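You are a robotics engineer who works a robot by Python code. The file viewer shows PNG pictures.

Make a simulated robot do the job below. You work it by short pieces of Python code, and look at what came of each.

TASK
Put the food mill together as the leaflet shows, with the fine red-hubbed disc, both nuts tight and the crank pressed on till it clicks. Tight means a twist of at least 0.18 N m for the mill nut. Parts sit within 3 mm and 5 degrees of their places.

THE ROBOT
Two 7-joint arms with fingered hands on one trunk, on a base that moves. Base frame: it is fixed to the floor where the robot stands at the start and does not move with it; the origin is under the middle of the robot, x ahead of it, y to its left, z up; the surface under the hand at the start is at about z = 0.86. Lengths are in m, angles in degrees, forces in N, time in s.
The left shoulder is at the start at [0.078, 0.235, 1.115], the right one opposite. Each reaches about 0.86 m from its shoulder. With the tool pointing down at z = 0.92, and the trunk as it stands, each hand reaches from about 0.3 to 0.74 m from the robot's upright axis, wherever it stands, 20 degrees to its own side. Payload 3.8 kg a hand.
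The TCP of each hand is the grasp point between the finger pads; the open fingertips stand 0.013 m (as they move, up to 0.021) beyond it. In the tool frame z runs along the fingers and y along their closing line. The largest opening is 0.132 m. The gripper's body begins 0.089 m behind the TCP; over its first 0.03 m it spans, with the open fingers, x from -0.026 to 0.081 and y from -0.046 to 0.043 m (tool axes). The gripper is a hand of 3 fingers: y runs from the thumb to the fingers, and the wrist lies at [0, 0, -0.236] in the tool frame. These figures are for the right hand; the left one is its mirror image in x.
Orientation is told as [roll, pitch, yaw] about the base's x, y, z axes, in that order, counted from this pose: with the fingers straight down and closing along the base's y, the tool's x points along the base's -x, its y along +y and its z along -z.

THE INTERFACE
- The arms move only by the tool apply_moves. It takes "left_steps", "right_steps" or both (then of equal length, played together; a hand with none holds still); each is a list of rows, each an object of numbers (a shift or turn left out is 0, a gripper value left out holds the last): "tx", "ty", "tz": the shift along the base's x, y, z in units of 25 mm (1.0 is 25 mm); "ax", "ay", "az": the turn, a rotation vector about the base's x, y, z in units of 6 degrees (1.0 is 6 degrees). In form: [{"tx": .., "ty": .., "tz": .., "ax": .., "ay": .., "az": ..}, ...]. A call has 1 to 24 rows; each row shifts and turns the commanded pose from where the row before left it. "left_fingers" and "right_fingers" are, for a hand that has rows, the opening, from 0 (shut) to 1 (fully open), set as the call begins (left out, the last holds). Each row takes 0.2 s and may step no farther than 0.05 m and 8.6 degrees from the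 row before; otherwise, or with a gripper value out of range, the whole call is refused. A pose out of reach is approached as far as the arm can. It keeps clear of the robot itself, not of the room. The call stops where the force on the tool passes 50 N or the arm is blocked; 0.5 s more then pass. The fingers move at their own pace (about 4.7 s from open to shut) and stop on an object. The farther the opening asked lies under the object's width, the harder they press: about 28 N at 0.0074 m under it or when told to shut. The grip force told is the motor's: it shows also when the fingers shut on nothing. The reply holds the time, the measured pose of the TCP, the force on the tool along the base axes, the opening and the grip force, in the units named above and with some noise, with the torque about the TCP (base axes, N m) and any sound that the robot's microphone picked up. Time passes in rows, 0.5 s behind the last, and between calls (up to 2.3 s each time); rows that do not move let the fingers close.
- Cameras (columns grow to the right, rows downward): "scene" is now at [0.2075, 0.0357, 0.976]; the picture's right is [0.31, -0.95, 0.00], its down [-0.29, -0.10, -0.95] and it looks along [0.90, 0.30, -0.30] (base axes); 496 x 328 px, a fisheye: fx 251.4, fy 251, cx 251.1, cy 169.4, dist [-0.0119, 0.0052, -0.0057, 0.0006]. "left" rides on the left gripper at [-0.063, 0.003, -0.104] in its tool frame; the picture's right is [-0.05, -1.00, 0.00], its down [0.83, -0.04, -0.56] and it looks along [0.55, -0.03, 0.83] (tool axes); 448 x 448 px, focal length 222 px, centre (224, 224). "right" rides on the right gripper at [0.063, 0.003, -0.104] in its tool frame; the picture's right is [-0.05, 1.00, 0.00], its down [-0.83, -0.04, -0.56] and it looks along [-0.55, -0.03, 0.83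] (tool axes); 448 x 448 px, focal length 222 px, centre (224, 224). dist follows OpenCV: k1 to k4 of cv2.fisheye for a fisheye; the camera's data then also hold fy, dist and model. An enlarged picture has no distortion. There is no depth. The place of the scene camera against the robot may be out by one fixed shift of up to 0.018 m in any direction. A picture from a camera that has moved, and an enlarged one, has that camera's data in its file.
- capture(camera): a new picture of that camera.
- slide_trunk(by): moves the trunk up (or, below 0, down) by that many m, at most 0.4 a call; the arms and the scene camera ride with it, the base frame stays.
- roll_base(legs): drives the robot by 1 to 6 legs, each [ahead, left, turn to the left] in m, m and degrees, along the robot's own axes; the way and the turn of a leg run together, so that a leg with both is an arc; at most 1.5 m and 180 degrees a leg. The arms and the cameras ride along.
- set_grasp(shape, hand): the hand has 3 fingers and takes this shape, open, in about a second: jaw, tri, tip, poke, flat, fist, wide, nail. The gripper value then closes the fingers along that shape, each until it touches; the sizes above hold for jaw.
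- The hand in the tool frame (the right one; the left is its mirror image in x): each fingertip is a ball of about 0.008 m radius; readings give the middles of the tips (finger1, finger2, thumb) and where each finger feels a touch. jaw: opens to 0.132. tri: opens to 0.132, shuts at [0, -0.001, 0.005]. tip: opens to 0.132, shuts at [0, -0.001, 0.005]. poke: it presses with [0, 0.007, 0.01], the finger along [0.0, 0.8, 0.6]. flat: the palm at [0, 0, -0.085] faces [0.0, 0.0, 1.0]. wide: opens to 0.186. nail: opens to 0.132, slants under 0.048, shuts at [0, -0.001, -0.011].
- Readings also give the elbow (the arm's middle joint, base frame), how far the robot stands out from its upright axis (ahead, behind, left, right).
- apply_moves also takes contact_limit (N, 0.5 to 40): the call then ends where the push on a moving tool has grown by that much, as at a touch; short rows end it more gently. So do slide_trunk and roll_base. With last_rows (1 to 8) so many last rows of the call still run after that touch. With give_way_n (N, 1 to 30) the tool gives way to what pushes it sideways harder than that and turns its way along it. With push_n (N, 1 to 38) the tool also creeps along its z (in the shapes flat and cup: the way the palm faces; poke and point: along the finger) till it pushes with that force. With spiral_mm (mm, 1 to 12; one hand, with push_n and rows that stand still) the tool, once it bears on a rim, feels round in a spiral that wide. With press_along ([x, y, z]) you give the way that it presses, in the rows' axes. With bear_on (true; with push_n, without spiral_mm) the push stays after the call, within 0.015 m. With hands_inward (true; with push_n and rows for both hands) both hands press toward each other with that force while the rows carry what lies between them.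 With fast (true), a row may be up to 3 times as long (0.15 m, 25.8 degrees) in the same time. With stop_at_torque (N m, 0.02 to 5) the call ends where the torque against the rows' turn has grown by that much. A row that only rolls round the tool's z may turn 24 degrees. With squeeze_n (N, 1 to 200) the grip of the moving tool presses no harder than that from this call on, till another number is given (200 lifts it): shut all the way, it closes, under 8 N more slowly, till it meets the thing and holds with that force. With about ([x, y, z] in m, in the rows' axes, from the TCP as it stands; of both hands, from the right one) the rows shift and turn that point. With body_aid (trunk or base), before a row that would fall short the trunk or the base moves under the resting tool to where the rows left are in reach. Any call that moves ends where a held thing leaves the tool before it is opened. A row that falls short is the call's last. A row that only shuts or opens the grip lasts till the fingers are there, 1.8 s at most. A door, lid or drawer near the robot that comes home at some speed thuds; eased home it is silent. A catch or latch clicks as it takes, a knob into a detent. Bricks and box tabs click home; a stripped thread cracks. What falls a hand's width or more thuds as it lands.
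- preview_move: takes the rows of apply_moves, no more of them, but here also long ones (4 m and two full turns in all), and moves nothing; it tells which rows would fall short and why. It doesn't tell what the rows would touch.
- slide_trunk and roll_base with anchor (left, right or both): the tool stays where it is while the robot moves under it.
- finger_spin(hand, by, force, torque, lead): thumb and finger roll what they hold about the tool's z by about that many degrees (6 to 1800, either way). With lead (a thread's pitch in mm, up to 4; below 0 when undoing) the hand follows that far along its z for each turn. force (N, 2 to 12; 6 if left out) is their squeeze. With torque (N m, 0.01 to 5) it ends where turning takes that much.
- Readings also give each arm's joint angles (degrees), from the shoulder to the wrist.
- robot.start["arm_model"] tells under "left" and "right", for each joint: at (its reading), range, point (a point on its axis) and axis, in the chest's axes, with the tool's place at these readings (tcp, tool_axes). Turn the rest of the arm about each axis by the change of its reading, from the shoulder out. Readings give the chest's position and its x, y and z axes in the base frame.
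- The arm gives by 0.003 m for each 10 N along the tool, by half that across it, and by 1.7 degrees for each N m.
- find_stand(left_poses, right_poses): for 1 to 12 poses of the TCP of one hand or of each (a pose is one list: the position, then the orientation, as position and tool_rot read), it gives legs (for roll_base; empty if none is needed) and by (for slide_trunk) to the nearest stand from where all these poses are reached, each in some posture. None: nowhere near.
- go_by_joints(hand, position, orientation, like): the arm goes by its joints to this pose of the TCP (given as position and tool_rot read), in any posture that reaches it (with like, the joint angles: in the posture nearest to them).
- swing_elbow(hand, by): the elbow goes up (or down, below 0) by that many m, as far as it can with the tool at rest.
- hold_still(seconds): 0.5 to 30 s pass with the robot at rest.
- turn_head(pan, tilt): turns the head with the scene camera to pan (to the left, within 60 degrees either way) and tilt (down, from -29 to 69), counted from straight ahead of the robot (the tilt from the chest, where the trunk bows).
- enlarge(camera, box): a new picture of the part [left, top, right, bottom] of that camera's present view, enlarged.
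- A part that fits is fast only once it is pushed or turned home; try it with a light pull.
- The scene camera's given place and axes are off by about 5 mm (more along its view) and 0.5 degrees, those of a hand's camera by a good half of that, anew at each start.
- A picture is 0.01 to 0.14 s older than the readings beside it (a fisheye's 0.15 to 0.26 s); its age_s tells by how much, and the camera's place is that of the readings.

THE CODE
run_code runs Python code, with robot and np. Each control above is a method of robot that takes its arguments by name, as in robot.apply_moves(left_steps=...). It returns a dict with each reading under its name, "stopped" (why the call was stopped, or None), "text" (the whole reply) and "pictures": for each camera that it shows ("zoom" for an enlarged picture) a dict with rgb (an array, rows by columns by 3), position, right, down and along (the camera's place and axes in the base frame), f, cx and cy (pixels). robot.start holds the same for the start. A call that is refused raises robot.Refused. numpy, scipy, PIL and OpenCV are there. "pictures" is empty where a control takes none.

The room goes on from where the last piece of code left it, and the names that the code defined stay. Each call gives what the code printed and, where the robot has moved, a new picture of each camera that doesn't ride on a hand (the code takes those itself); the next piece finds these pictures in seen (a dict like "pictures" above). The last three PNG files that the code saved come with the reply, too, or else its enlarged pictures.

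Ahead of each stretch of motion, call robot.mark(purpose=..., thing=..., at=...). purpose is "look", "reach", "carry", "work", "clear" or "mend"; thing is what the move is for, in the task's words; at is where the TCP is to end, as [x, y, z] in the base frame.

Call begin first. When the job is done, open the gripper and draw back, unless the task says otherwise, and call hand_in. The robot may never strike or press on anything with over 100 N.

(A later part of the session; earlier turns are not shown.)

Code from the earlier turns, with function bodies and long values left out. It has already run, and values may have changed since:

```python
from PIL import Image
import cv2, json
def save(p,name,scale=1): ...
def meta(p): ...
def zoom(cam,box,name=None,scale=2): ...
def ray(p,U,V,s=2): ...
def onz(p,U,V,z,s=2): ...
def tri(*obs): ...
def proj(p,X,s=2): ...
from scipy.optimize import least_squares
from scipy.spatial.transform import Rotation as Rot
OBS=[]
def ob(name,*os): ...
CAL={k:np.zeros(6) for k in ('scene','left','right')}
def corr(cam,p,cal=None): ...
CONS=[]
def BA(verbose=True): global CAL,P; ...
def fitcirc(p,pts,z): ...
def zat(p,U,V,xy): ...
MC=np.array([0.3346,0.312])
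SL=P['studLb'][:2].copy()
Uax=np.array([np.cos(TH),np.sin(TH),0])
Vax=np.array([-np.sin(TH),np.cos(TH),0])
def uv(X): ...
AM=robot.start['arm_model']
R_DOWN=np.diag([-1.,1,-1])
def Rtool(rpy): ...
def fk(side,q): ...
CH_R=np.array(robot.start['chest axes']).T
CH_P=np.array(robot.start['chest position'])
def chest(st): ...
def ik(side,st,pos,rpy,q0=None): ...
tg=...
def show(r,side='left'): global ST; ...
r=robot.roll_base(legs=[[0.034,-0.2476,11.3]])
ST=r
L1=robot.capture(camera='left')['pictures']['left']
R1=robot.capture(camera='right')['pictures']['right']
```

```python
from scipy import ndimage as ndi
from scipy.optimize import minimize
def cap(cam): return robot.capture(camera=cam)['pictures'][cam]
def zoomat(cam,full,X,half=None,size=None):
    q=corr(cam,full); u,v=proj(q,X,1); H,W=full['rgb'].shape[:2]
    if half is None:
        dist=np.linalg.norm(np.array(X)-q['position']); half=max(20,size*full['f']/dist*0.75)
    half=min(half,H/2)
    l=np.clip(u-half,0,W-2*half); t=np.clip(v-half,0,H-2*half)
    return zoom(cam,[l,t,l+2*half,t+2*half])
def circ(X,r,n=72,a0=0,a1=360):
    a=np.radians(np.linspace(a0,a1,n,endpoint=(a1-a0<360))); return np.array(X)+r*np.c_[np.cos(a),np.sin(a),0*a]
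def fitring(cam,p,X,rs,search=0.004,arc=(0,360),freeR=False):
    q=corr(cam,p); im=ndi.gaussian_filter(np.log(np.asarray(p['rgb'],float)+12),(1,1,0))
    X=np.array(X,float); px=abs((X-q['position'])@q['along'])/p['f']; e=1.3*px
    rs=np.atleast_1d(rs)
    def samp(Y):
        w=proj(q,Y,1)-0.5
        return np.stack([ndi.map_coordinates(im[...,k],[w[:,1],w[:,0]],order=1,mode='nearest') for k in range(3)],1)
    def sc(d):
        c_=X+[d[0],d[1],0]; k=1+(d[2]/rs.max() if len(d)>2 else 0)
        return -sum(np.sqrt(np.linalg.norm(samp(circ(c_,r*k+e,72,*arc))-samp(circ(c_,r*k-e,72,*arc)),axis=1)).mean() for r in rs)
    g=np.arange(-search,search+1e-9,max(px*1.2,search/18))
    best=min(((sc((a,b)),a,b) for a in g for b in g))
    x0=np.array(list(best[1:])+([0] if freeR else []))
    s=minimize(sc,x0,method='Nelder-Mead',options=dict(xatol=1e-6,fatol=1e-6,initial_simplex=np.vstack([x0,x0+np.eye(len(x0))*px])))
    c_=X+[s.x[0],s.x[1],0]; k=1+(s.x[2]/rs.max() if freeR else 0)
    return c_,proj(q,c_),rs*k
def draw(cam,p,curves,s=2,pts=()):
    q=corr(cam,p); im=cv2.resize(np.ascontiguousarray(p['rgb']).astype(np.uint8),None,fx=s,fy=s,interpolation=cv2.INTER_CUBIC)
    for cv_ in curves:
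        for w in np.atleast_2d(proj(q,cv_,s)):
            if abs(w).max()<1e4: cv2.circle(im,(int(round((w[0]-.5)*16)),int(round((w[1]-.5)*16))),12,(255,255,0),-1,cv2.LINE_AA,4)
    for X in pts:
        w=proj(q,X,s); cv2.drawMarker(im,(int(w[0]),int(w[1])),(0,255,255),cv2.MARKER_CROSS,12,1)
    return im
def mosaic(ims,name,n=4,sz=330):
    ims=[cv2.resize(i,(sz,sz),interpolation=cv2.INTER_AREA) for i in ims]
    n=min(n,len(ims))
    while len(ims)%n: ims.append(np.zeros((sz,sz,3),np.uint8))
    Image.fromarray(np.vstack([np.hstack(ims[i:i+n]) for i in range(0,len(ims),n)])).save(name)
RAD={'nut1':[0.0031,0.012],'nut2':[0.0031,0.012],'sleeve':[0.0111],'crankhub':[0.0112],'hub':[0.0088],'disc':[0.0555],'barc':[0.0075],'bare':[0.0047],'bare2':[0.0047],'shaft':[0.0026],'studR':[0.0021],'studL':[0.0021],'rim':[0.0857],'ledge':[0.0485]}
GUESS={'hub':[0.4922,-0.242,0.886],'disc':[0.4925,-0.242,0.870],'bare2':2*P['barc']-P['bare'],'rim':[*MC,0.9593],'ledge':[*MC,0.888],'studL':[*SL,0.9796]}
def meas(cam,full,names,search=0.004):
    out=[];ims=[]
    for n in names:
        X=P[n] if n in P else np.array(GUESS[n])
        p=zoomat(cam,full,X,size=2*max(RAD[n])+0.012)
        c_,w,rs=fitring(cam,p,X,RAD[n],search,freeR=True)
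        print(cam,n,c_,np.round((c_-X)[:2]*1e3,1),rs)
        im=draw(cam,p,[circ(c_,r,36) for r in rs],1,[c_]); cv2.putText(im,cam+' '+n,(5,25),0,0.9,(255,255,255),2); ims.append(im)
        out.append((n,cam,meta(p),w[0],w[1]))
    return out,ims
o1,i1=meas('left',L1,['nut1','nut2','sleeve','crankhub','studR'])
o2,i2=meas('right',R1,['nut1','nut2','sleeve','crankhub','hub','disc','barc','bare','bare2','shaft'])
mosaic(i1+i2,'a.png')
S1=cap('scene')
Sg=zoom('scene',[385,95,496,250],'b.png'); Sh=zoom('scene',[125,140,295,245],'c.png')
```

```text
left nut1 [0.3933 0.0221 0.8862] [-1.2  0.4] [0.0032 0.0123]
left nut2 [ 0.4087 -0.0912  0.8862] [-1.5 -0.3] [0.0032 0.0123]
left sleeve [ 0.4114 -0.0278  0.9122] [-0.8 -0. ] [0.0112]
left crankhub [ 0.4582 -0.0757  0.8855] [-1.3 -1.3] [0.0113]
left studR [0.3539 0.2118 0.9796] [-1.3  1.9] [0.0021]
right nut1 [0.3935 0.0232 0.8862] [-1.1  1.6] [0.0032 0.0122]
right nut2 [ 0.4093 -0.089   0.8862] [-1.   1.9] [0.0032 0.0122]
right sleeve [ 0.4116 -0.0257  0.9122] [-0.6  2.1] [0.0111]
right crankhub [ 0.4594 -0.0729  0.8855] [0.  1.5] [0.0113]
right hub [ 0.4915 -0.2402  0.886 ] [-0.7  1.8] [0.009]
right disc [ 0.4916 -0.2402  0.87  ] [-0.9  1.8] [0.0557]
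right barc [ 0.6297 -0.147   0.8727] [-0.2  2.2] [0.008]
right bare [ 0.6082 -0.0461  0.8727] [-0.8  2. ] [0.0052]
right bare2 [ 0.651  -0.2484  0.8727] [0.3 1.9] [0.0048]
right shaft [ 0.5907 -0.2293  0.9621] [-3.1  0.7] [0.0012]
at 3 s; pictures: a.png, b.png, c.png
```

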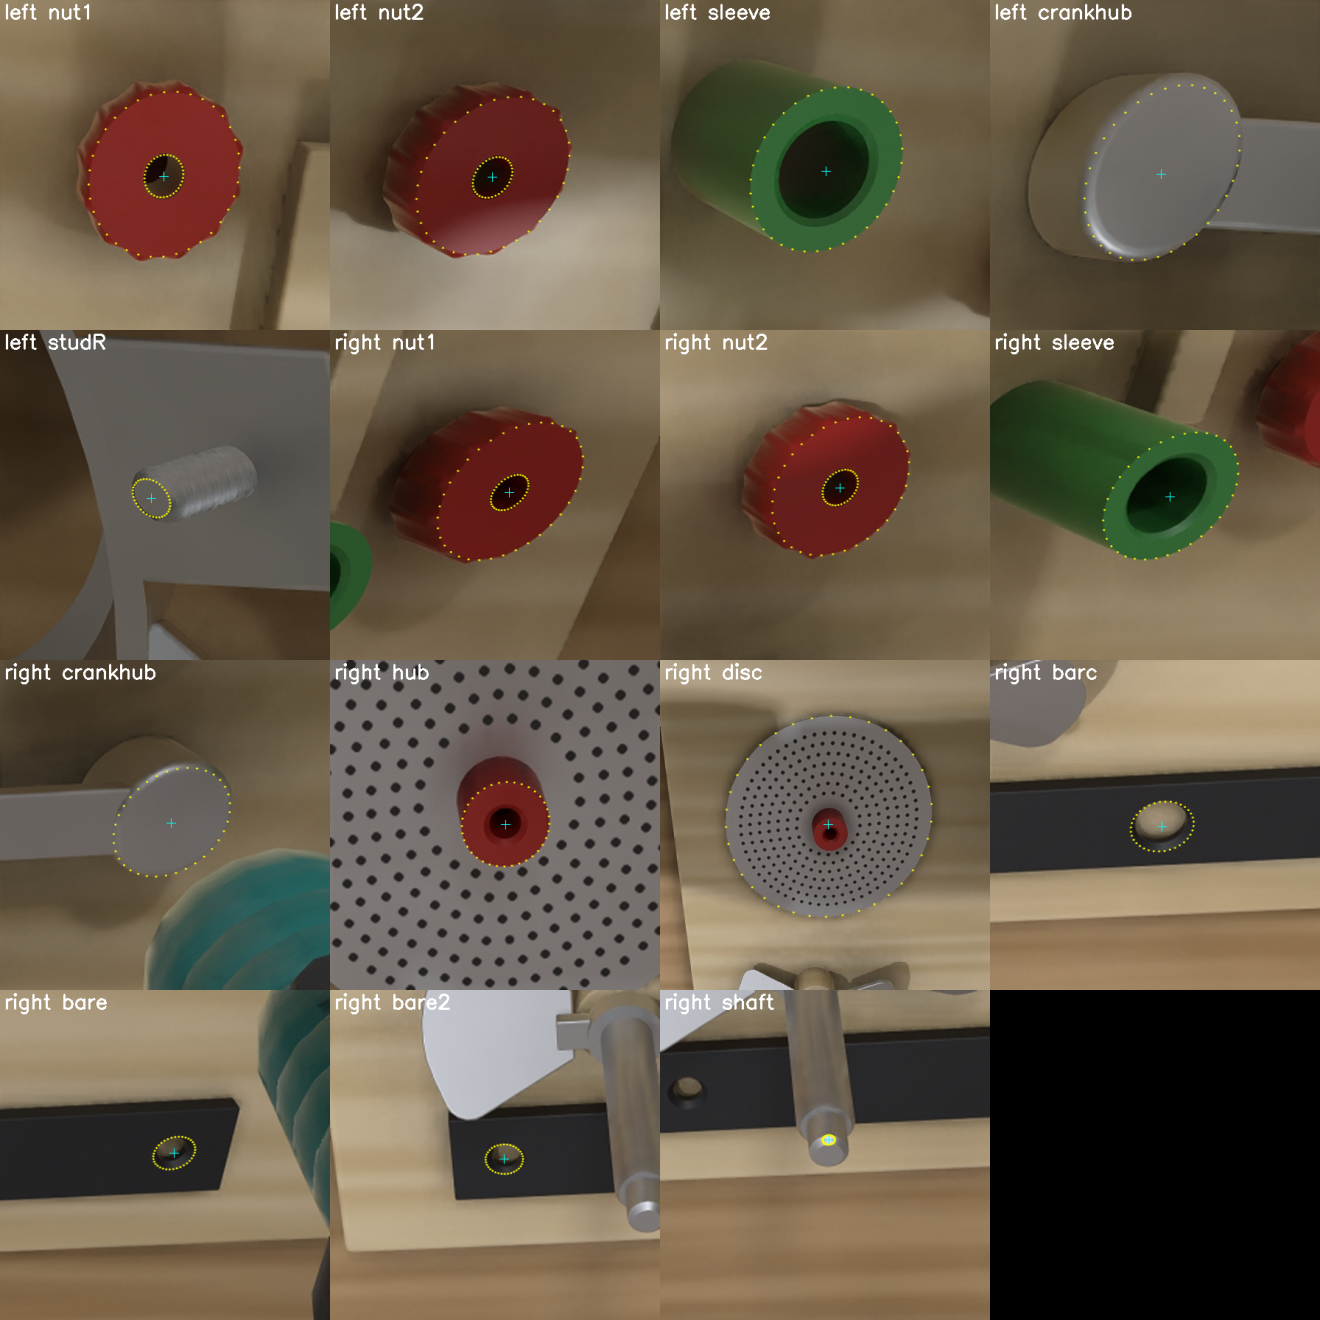

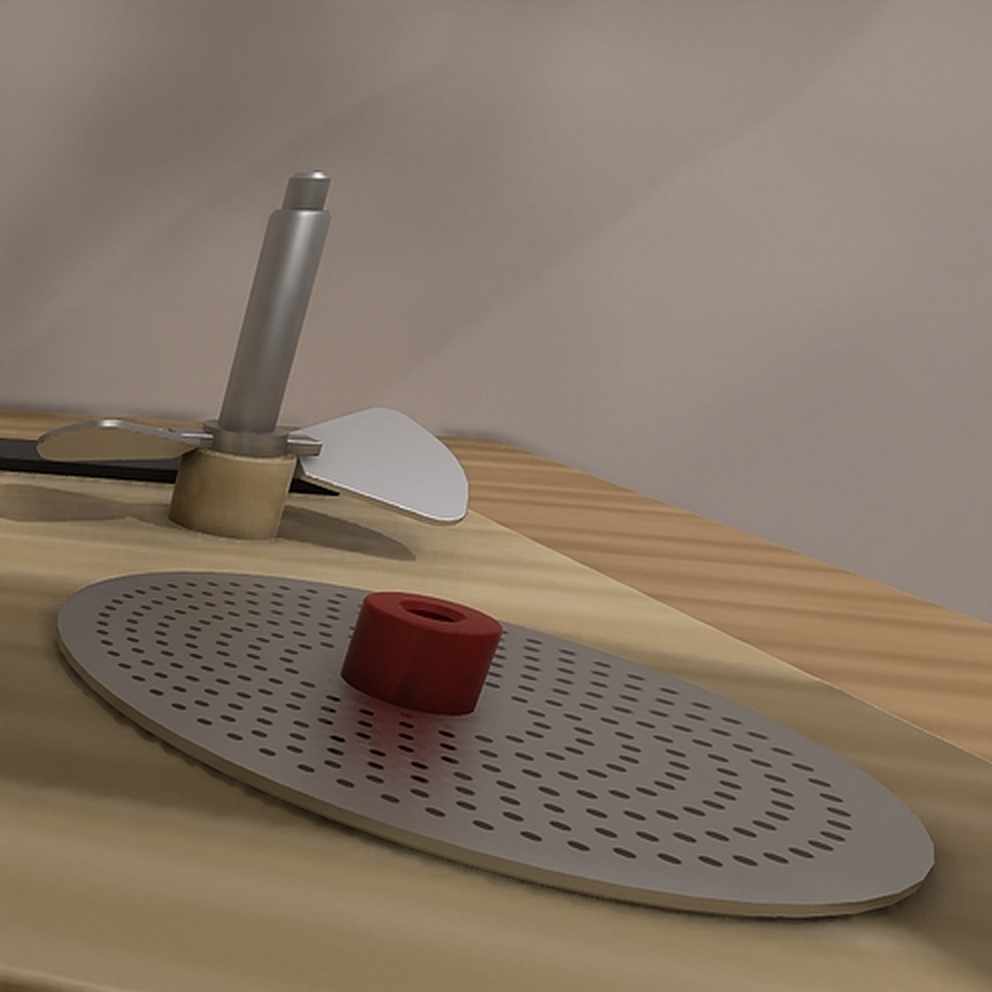

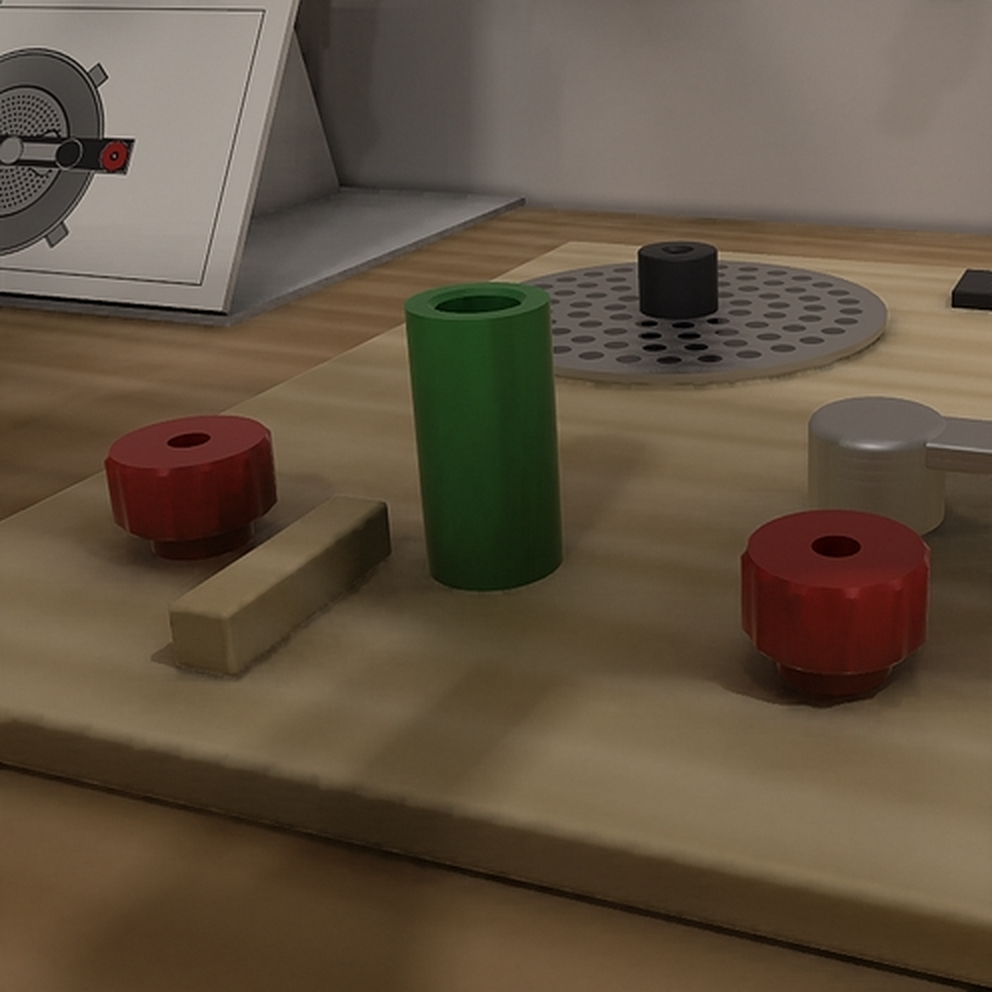

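```python
N0=len(OBS)
OBS+= [o for o in o1 if o[0]!='crankhub']+[o for o in o2 if o[0]!='shaft']
ob('hub',('scene',Sg,432,611)); ob('shaft',('scene',Sg,311,172))
ob('nut1',('scene',Sh,188,440)); ob('nut2',('scene',Sh,835,545)); ob('sleeve',('scene',Sh,478,301)); ob('blackhub',('scene',Sh,677,250)); ob('crankhub',('scene',Sh,877,417))
OBS[:]=[o for o in OBS if o[0]!='disc']
from scipy.sparse import lil_matrix
def BA(verbose=True,only=None):
    global CAL,P,GP
    from collections import Counter
    cnt=Counter(o[0] for o in OBS)
    use=[(i,o) for i,o in enumerate(OBS) if cnt[o[0]]>1]
    names=sorted({o[0] for i,o in use}); cams=['scene','left','right']
    gk=[];gi=[]
    for i,o in use:
        for j,(c_,ps,al) in enumerate(gk):
            if c_==o[1] and np.linalg.norm(ps-o[2]['position'])<3e-4 and np.linalg.norm(al-o[2]['along'])<2e-3: gi.append(j);break
        else: gk.append((o[1],np.array(o[2]['position']),np.array(o[2]['along']))); gi.append(len(gk)-1)
    gi=np.array(gi); ci=np.array([cams.index(o[1]) for i,o in use]); ni=np.array([names.index(o[0]) for i,o in use]); old=np.array([i<N0 for i,o in use])
    O=np.array([o[2]['position'] for i,o in use]); Rm=np.array([np.stack([o[2]['right'],o[2]['down'],o[2]['along']],1) for i,o in use]); Rm=Rot.from_matrix(Rm).as_matrix()
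    D=np.array([Rm[k].T@ray(o[2],o[3],o[4])[1] for k,(i,o) in enumerate(use)]); F=np.array([o[2]['f'] for i,o in use])
    X0=[tri(*[(corr(o[1],o[2]),o[3],o[4]) for i,o in use if o[0]==nm])[0] for nm in names]
    ng=len(gk); nb=25+6*ng
    def res(x):
        cal=x[:18].reshape(3,6); g=x[25:nb].reshape(-1,6); X=x[nb:].reshape(-1,3)
        o=O+np.einsum('kij,kj->ki',Rm,cal[ci,:3])+(ci==0)[:,None]*x[18:21]+g[gi,:3]
        d=np.einsum('kij,kj->ki',Rm,D+np.cross(cal[ci,3:],D)); d=d+np.cross(g[gi,3:],d)
        w=np.array([0,0,x[24]]); o=o+old[:,None]*(x[21:24]+np.cross(w,o)); d=d+old[:,None]*np.cross(w,d)
        v=X[ni]-o; dist=np.linalg.norm(v,axis=1)
        r=[(np.cross(v,d)/np.hypot(0.00015,dist*0.8/F)[:,None]).ravel(),cal[0]/[.003,.003,.005,.006,.006,.006],(cal[1:]/[.0016,.0016,.003,.0035,.0035,.0035]).ravel(),x[18:21]/.008,x[21:25]/[.003,.003,.0005,.004],(g/[2e-4,2e-4,2e-4,7e-4,7e-4,7e-4]).ravel()]
        Pd=dict(zip(names,X))
        for f in CONS: r.append(np.array(f(Pd)))
        return np.concatenate(r)
    x0=np.concatenate([CAL['scene'],CAL['left'],CAL['right'],CAL['shift'],np.zeros(4+6*ng)]+X0)
    s=least_squares(res,x0,x_scale=1e-3,method='lm'); x=s.x
    CAL={'scene':x[0:6],'left':x[6:12],'right':x[12:18],'shift':x[18:21]}; P=dict(zip(names,x[nb:].reshape(-1,3)))
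    sd=np.sqrt(np.diag(np.linalg.inv(s.jac.T@s.jac))); GP=x[25:nb].reshape(-1,6)
    if verbose:
        print('cost',s.cost,len(s.fun),'old',x[21:25]*1e3)
        for j,k in enumerate(cams): print(k,CAL[k][:3]*1e3,np.degrees(CAL[k][3:]),'sd',sd[6*j:6*j+3]*1e3)
        print('shift',CAL['shift']*1e3)
        for j,n in enumerate(names):
            if only is None or n in only: print(n,P[n],np.round(sd[nb+3*j:nb+3*j+3]*1e3,1),[round(float(np.linalg.norm(s.fun[3*k:3*k+3])),1) for k in np.where(ni==j)[0]])
BA()
from scipy.interpolate import PchipInterpolator
def rows_path(side,wps,rpy=None,step=0.03,n=None,rotspan=(0,1),start=None):
    p0=np.array(ST[side+'_position'] if start is None else start[0],float); r0=ST[side+'_tool_rot'] if start is None else start[1]
    W=np.vstack([p0]+[np.array(w,float) for w in wps]); s=np.r_[0,np.cumsum(np.linalg.norm(np.diff(W,axis=0),axis=1)+1e-9)]
    f=PchipInterpolator(s,W); dense=f(np.linspace(0,s[-1],400)); sl=np.r_[0,np.cumsum(np.linalg.norm(np.diff(dense,axis=0),axis=1)+1e-12)]
    rv=np.zeros(3) if rpy is None else Rot.from_matrix(Rtool(rpy)@Rtool(r0).T).as_rotvec(degrees=True)
    if n is None: n=int(min(24,max(2,np.ceil(sl[-1]/step*1.25),np.ceil(np.linalg.norm(rv)/(rotspan[1]-rotspan[0])/6.4))))
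    w=np.ones(n)
    if n>=5: w[0]=w[-1]=0.4; w[1]=w[-2]=0.8
    t=np.r_[0,np.cumsum(w)]/w.sum()
    Q=np.stack([np.interp(t*sl[-1],sl,dense[:,k]) for k in range(3)],1); dq=np.diff(Q,axis=0)/0.025
    tr=np.diff(np.clip((t-rotspan[0])/(rotspan[1]-rotspan[0]),0,1))
    return [dict(tx=float(d[0]),ty=float(d[1]),tz=float(d[2]),ax=float(a*rv[0]/6),ay=float(a*rv[1]/6),az=float(a*rv[2]/6)) for d,a in zip(dq,tr)]
def XY(u,v,z): return u*Uax+v*Vax+[0,0,z]
hub=P['hub']
lr=rows_path('left',[[0.44,-0.08,1.06],[hub[0],hub[1],0.95]],[0,0,11.3],n=16)
rr=rows_path('right',[XY(0.31,-0.62,1.08)],[0,0,0],n=10)+[{}]*6
print(robot.preview_move(left_steps=lr,right_steps=rr)['text'])
```

```text
cost 25.740138436091424 277 old [-0.8775  0.0437  0.5495  0.7973]
scene [-0.3366  2.2778 -9.0533] [0.0837 0.1213 0.3965] sd [2.2826 2.7913 2.7781]
left [ 0.4795 -0.1331  3.0558] [-0.0141  0.0025  0.1754] sd [1.4925 1.4144 1.7989]
right [ 0.7882  1.7469 -0.7161] [-0.2141  0.1587 -0.0764] sd [1.4908 1.4012 1.8192]
shift [17.4639 10.7656 -8.2014]
barc [ 0.6283 -0.1469  0.8769] [2.2 1.4 2.7] [0.3, 0.3, 0.3]
barcorner [ 0.5921 -0.0358  0.8767] [2.2 1.5 2.7] [0.7, 0.3]
barcorner2 [ 0.617  -0.0307  0.8769] [2.4 1.5 2.8] [0.7, 0.8]
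bare [ 0.6073 -0.0468  0.8768] [2.1 1.5 2.7] [0.8, 0.3, 0.3]
blackhub [0.5469 0.0235 0.891 ] [1.9 1.6 2.6] [1.0, 0.6, 0.7]
blk1 [ 0.3648 -0.0091  0.8811] [1.5 1.4 2.5] [1.0, 1.2, 0.5]
blk2 [ 0.3666 -0.0183  0.8813] [1.5 1.4 2.5] [0.2, 0.2, 0.1]
blk3 [ 0.4038 -0.0013  0.881 ] [1.5 1.4 2.5] [0.6, 0.4, 0.2]
blk4 [ 0.4055 -0.0104  0.8811] [1.5 1.4 2.5] [0.6, 0.4, 0.8]
boardc [0.3375 0.0516 0.8712] [1.6 1.6 2.6] [0.8, 0.9, 0.1]
crankhub [ 0.4597 -0.0731  0.8891] [1.6 1.3 2.5] [0.6, 1.8, 0.7, 1.0]
foot1 [0.4143 0.2482 0.893 ] [1.7 2.5 2.6] [0.0, 0.0]
hub [ 0.4911 -0.2393  0.8908] [1.6 1.5 2.6] [0.1, 0.2]
leafhub [0.5084 0.2463 0.9069] [2.  2.6 2.6] [0.0, 0.0]
leafknob [0.5132 0.2241 0.9067] [2.  2.4 2.6] [0.1, 0.1]
lug1 [0.3451 0.1925 0.9623] [1.6 2.1 2.2] [0.2, 0.2]
lug2 [0.3719 0.1977 0.9623] [1.6 2.1 2.2] [0.9, 0.9]
nut1 [0.3946 0.0224 0.8897] [1.5 1.5 2.5] [0.4, 0.4, 0.8, 0.2, 0.7, 0.3]
nut2 [ 0.4099 -0.0892  0.8899] [1.5 1.3 2.5] [0.4, 0.5, 0.8, 0.4, 0.7]
shaft [ 0.5919 -0.2273  0.9657] [2.3 1.6 2.3] [0.9, 0.4, 0.6]
sleeve [ 0.4124 -0.0266  0.9157] [1.5 1.3 2.4] [0.8, 0.4, 0.5, 0.9, 0.6]
studLb [0.3145 0.4115 0.9624] [2.  3.3 2.3] [0.1, 0.0]
studR [0.3556 0.2096 0.9827] [1.6 2.2 2.2] [0.1, 0.1, 0.1]
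studRb [0.3555 0.2095 0.9624] [1.6 2.2 2.2] [0.7, 0.7]
every row is in reach
left fingertips at the last pose, as now bent (base frame): [[0.488, -0.165, 0.945], [0.465, -0.17, 0.945], [0.506, -0.314, 0.946]]
right fingertips at the last pose, as now bent (base frame): [[0.415, -0.474, 1.075], [0.439, -0.474, 1.075], [0.427, -0.623, 1.076]]
at 3 s; pictures: scene
```

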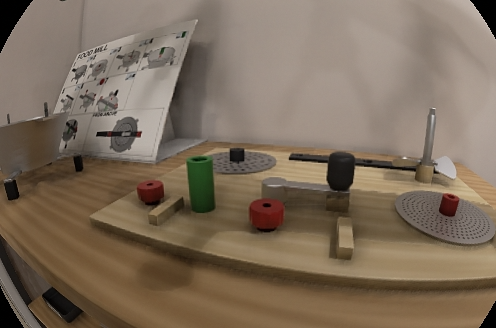

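```python
r=show(robot.apply_moves(left_steps=lr,right_steps=rr,left_fingers=0.30))
print(r['right_position'],r['right_elbow'],list(r['pictures']))
L2=cap('left'); save(L2,'l.png',2); S2=cap('scene')
Si=zoom('scene',[370,40,496,240],'b.png')
```

```text
t: 6.5
left_position: [0.49, -0.2412, 0.949]
left_tool_rot: [0.2, 0.0, 11.5]
left_force: [0.2, -0.2, -0.5]
left_wrist_torque: [-0.04, -0.01, -0.05]
left_gripper_width: 0.0401
left_finger_force: 0.1
left_fingertips: [[-0.012, 0.0274, 0.0046], [0.012, 0.0281, 0.005], [0.0004, -0.0284, 0.0041]]
left_joint angles: [122.1, 28.3, -74.6, 91.6, -79.5, 90.9, 0.0]
left_elbow: [0.4019, 0.0448, 1.1767]
left joints allow a turn about the tool's z of: [170.0, -210.0]
right joints allow a turn about the tool's z of: [210.0, -130.0]
chest position: [0.0892, -0.2356, 1.1053]
--
[0.4269, -0.5472, 1.081] [0.2364, -0.7555, 1.2182] []
at 7 s; pictures: scene, l.png, b.png
```

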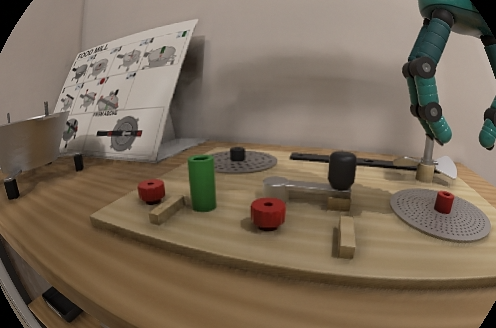

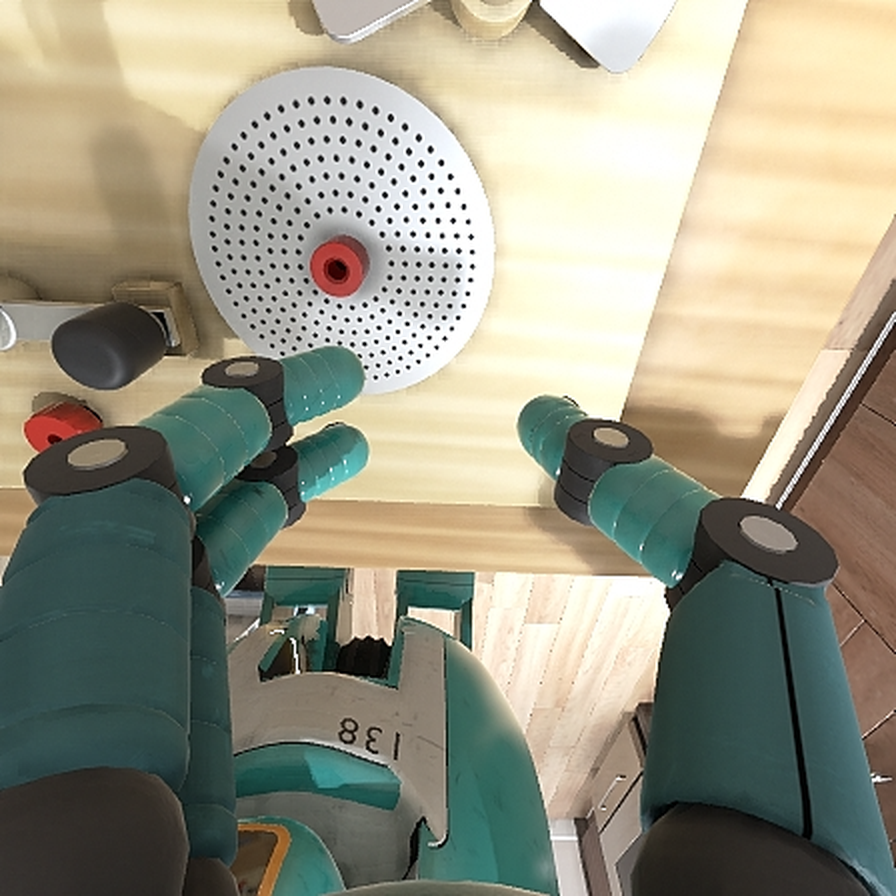

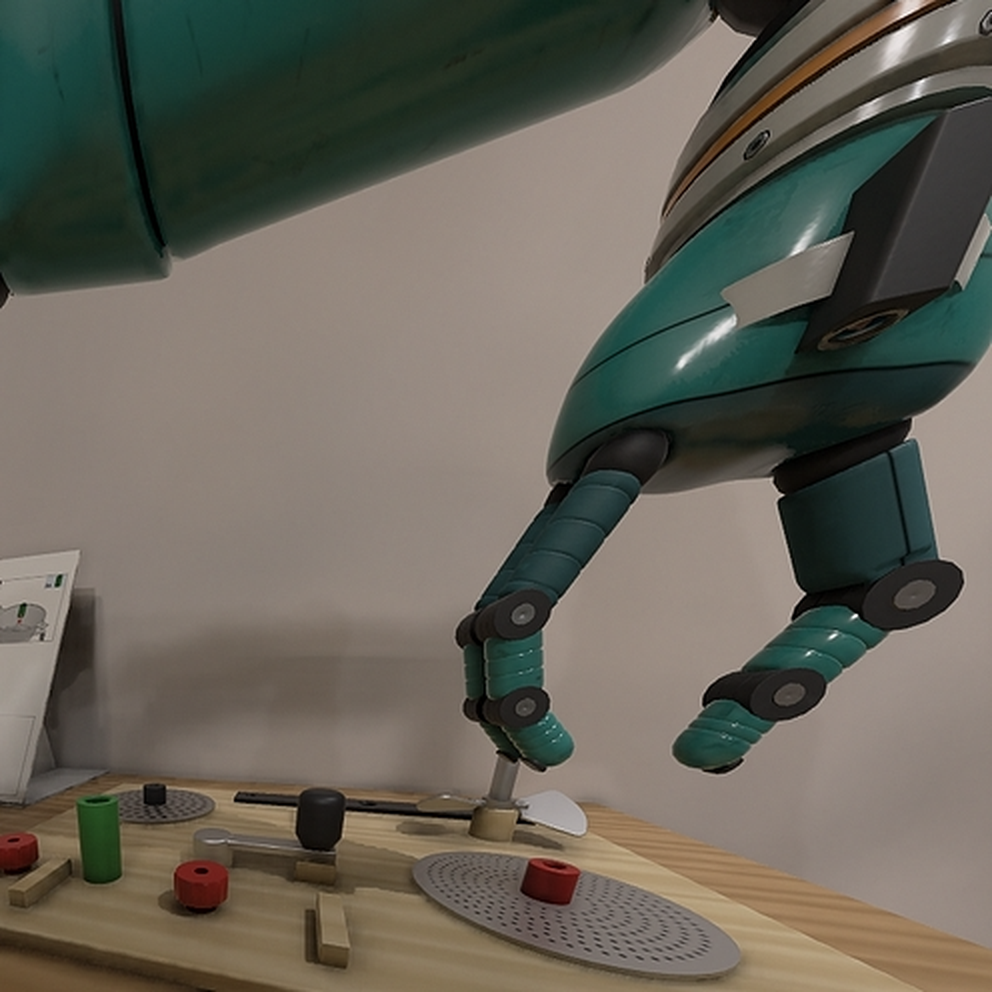

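```python
l2=corr('left',L2); s2=corr('scene',S2)
print(meta(L2)); print(meta(S2)); print(meta(S1))
print('hub',onz(l2,337,269,0.890),P['hub'],proj(l2,P['hub']))
print('nut2',onz(l2,58,438,0.890),P['nut2'],proj(l2,P['nut2']))
print('stand',proj(l2,[*P['shaft'][:2],0.872]))
print('tri',tri((l2,337,269),(corr('scene',Si),553,866)))
R2=cap('right'); save(R2,'r.png',2)
Sj=zoom('scene',[385,95,496,250],'b.png')
Image.fromarray(draw('left',L2,[],2,[P[k] for k in ('hub','nut2','crankhub')]+[[*P['shaft'][:2],0.872]])).save('l.png')
```

```text
{'position': array([ 0.5538, -0.2256,  1.0538]), 'right': array([ 0.2474, -0.9689, -0.0011]), 'down': array([-0.8059, -0.2065,  0.5549]), 'along': array([-0.5379, -0.1365, -0.8319]), 'f': 222.1, 'cx': 224.0, 'cy': 224.0, 'age_s': 0.034}
{'position': array([ 0.2541, -0.1666,  0.9753]), 'right': array([ 0.4943, -0.8693,  0.0001]), 'down': array([-0.2635, -0.1498, -0.953 ]), 'along': array([ 0.8284,  0.471 , -0.3031]), 'f': 251.4, 'cx': 251.1, 'cy': 169.4, 'fy': 251.0, 'dist': array([-0.0119,  0.0052, -0.0057,  0.0006]), 'model': 'fisheye', 'age_s': 0.203}
{'position': array([ 0.2537, -0.1655,  0.976 ]), 'right': array([ 0.4943, -0.8693,  0.0009]), 'down': array([-0.2632, -0.1506, -0.9529]), 'along': array([ 0.8285,  0.4708, -0.3032]), 'f': 251.4, 'cx': 251.1, 'cy': 169.4, 'fy': 251.0, 'dist': array([-0.0119,  0.0052, -0.0057,  0.0006]), 'model': 'fisheye', 'age_s': 0.197}
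hub [ 0.5105 -0.1978  0.89  ] [ 0.4911 -0.2393  0.8908] [440.896  350.3176]
nut2 [ 0.4121 -0.0892  0.89  ] [ 0.4099 -0.0892  0.8899] [ 59.2351 442.0917]
stand [484.0576  -7.7045]
tri (array([ 0.5044, -0.2171,  0.8906]), [20.1, 20.1])
at 7 s; pictures: r.png, b.png, l.png
```

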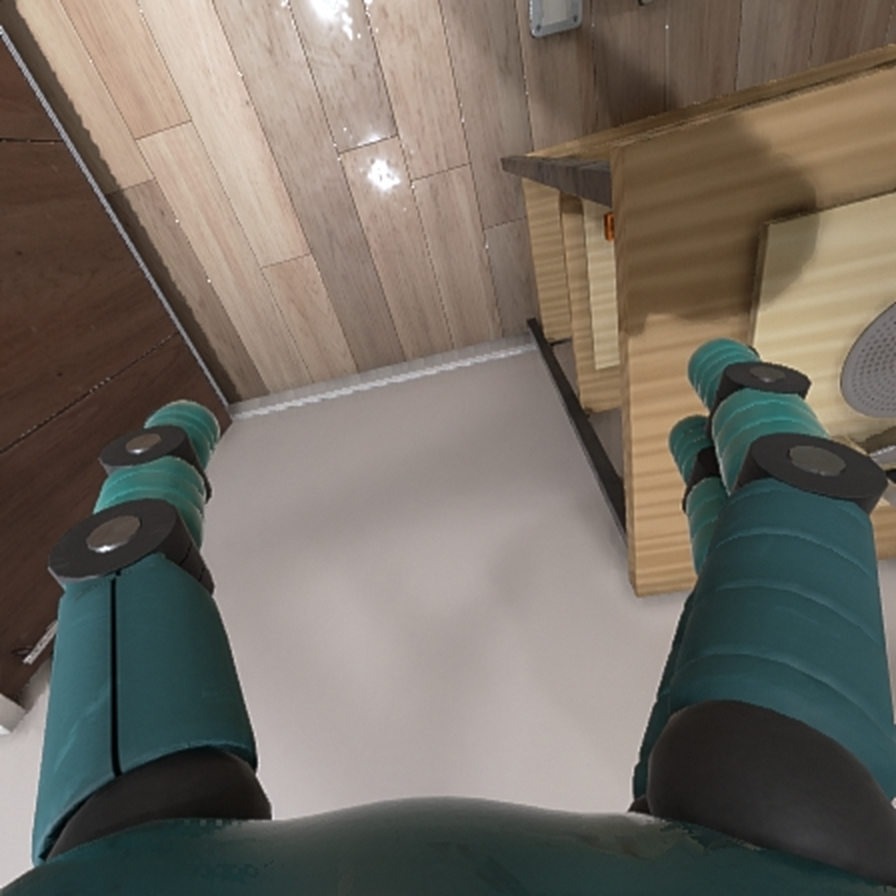

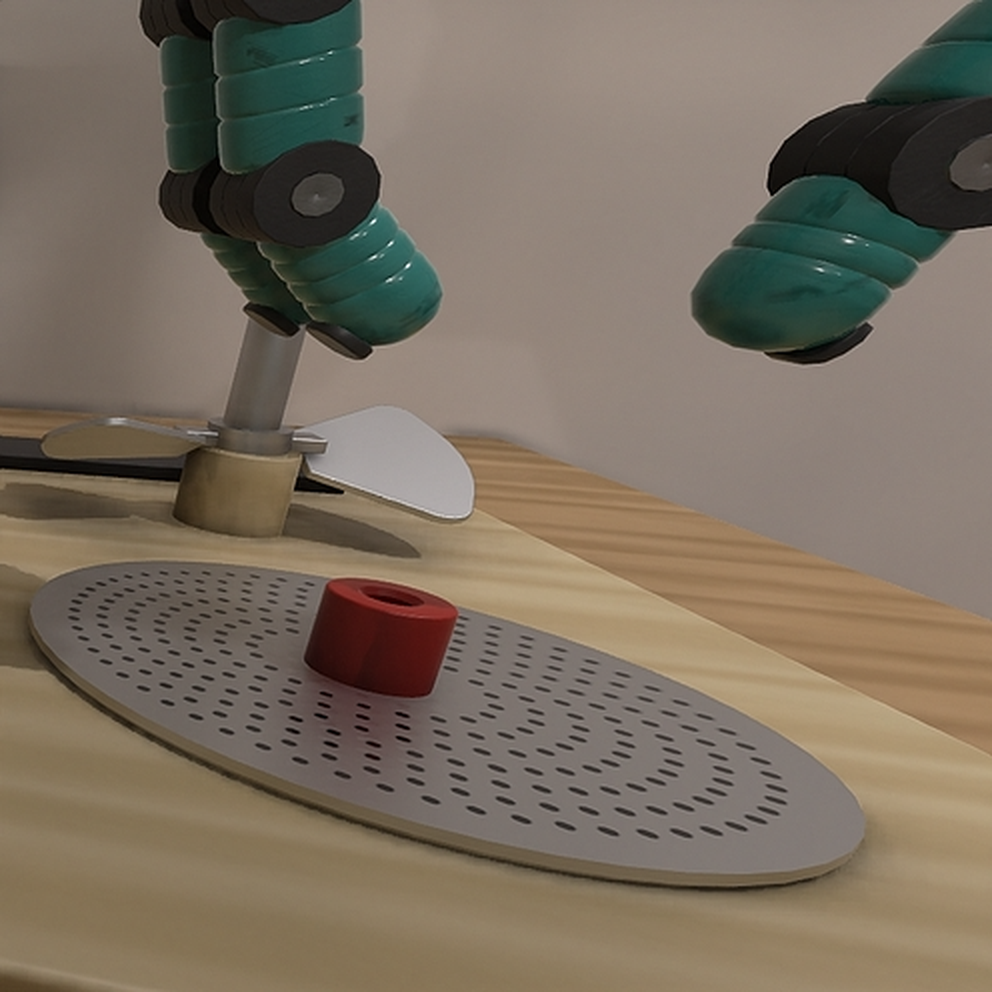

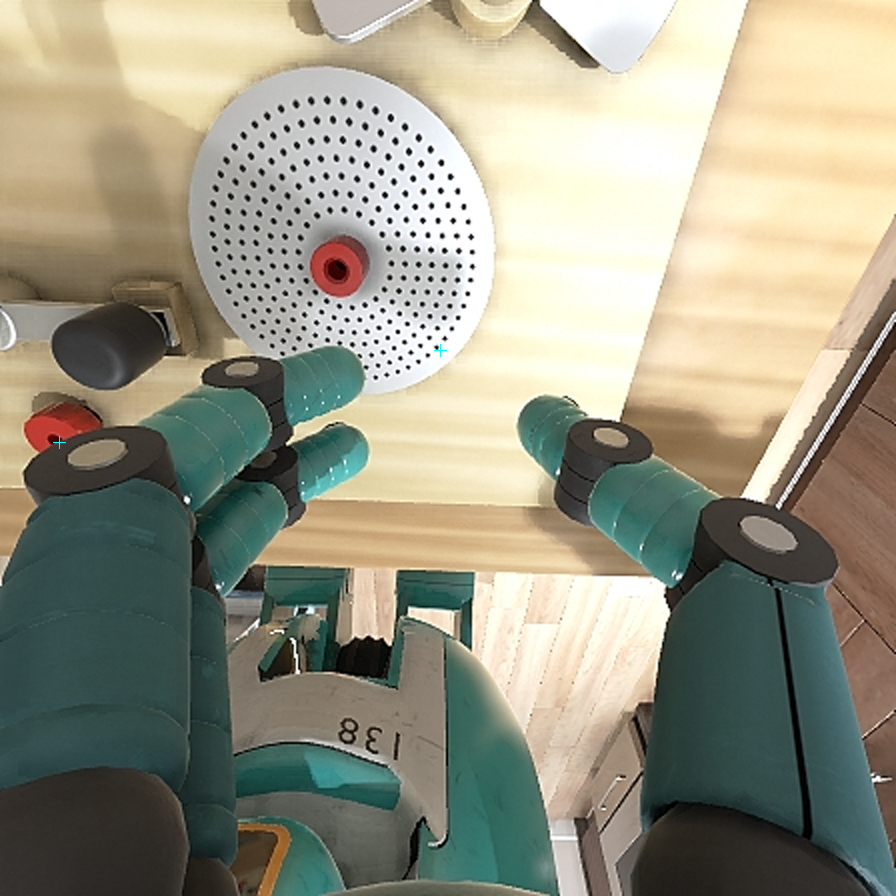

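```python
r=show(robot.hold_still(seconds=0.5))
L2=cap('left'); save(L2,'l.png',2); S2=cap('scene')
Sj=zoom('scene',[345,95,496,250],'b.png')
```

```text
t: 7.0
left_position: [0.49, -0.2412, 0.9489]
left_tool_rot: [0.1, 0.0, 11.5]
left_force: [0.1, -0.3, -0.6]
left_mean force: [0.03, -0.07, 0.06]
left_wrist_torque: [-0.04, 0.04, 0.01]
left_gripper_width: 0.0401
left_finger_force: 0.3
left_fingertips: [[-0.012, 0.0274, 0.0046], [0.012, 0.0281, 0.005], [0.0004, -0.0284, 0.0041]]
left_joint angles: [122.1, 28.4, -74.6, 91.7, -79.5, 90.9, 0.1]
left_elbow: [0.4047, 0.0463, 1.1797]
chest position: [0.0893, -0.2357, 1.1053]
--
at 7 s; pictures: scene, l.png, b.png
```

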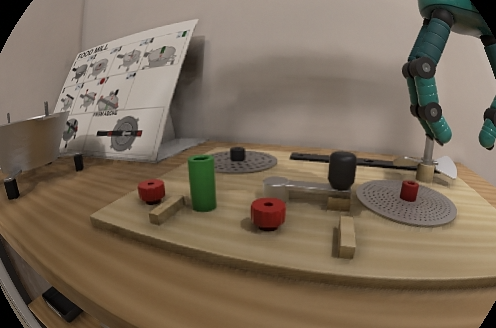

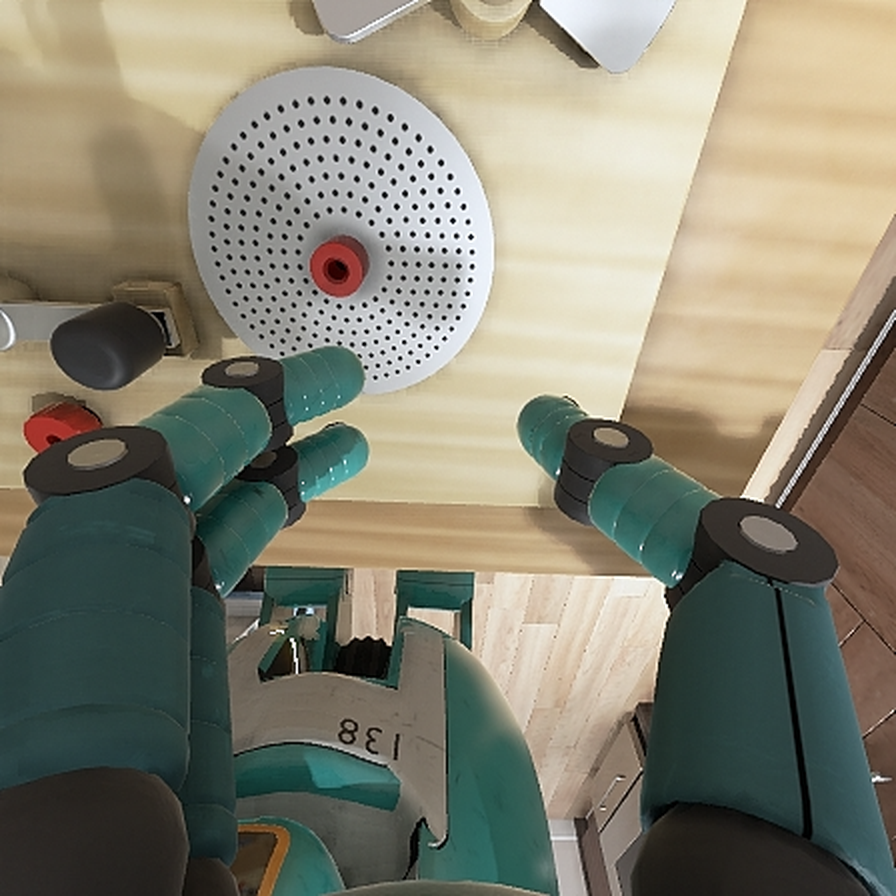

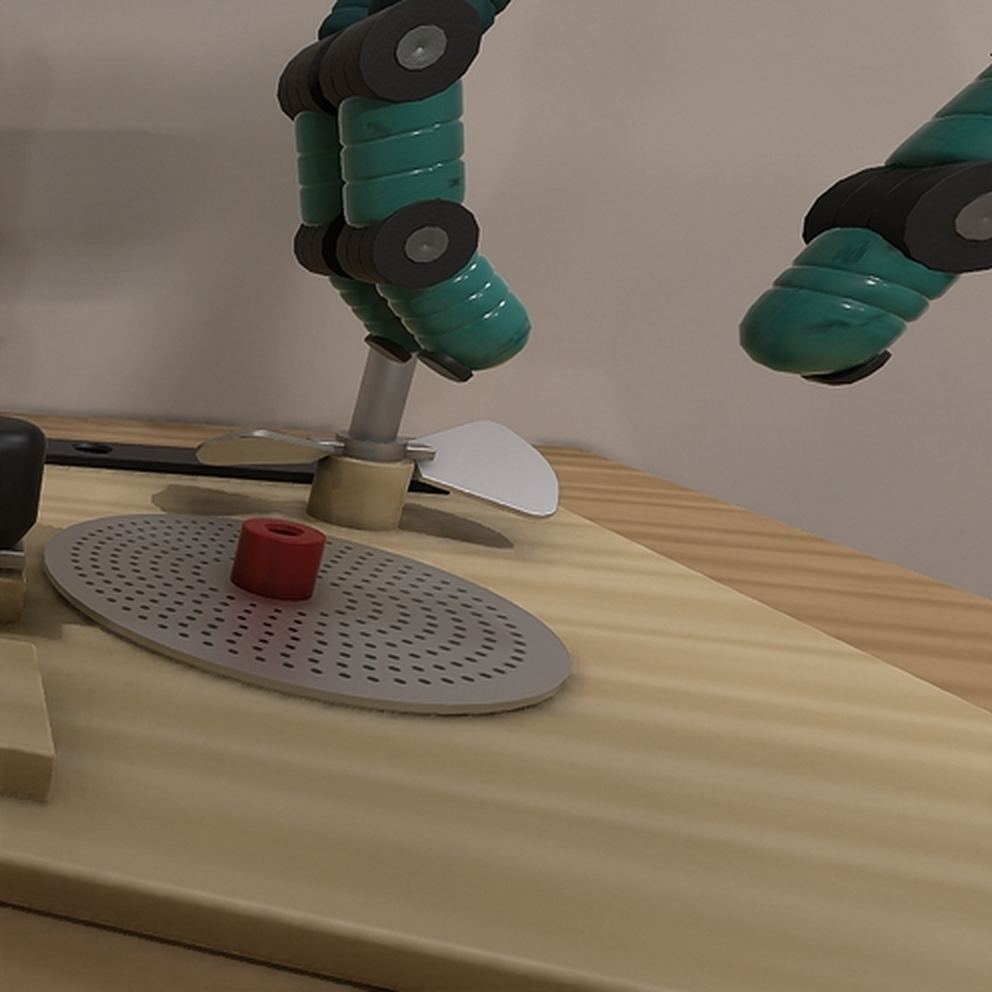

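```python
def tool(r=None,side='left'):
    r=r or ST; return np.array(r[side+'_position']),Rtool(r[side+'_tool_rot'])
def tips(r=None,side='left'):
    r=r or ST; p,R=tool(r,side); return p+np.array(r[side+'_fingertips'])@R.T
def sph(cam,p,X,r=0.008,n=40):
    o=corr(cam,p)['position']; d=X-o; D=np.linalg.norm(d); d/=D; a=np.cross(d,[0,0,1.]); a/=np.linalg.norm(a); b=np.cross(d,a)
    t=np.linspace(0,2*np.pi,n,endpoint=False); rr=r*np.sqrt(1-(r/D)**2)
    return X-d*r*r/D+rr*(np.outer(np.cos(t),a)+np.outer(np.sin(t),b))
RAD['hub2']=[0.009]; GUESS['hub2']=[0.5105,-0.1978,0.8905]; RAD['disc2']=[0.0555]; GUESS['disc2']=[0.5105,-0.1978,0.874]
o1,i1=meas('left',L2,['hub2','disc2'])
T=tips()
pz=zoom('left',[140,130,300,290]); Image.fromarray(draw('left',pz,[sph('left',pz,t) for t in T],2,T)).save('a.png')
ps=zoom('scene',[415,85,496,165]); Image.fromarray(draw('scene',ps,[sph('scene',ps,t) for t in T],2,T)).save('b.png')
ph=zoomat('scene',S2,GUESS['hub2'],half=20)
mosaic(i1+[draw('scene',ph,[circ(GUESS['hub2'],0.009,36)],1)],'c.png',sz=448)
```

```text
left hub2 [ 0.51   -0.1979  0.8905] [-0.5 -0.1] [0.009]
left disc2 [ 0.5098 -0.1977  0.874 ] [-0.7  0.1] [0.0557]
at 7 s; pictures: a.png, b.png, c.png
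```

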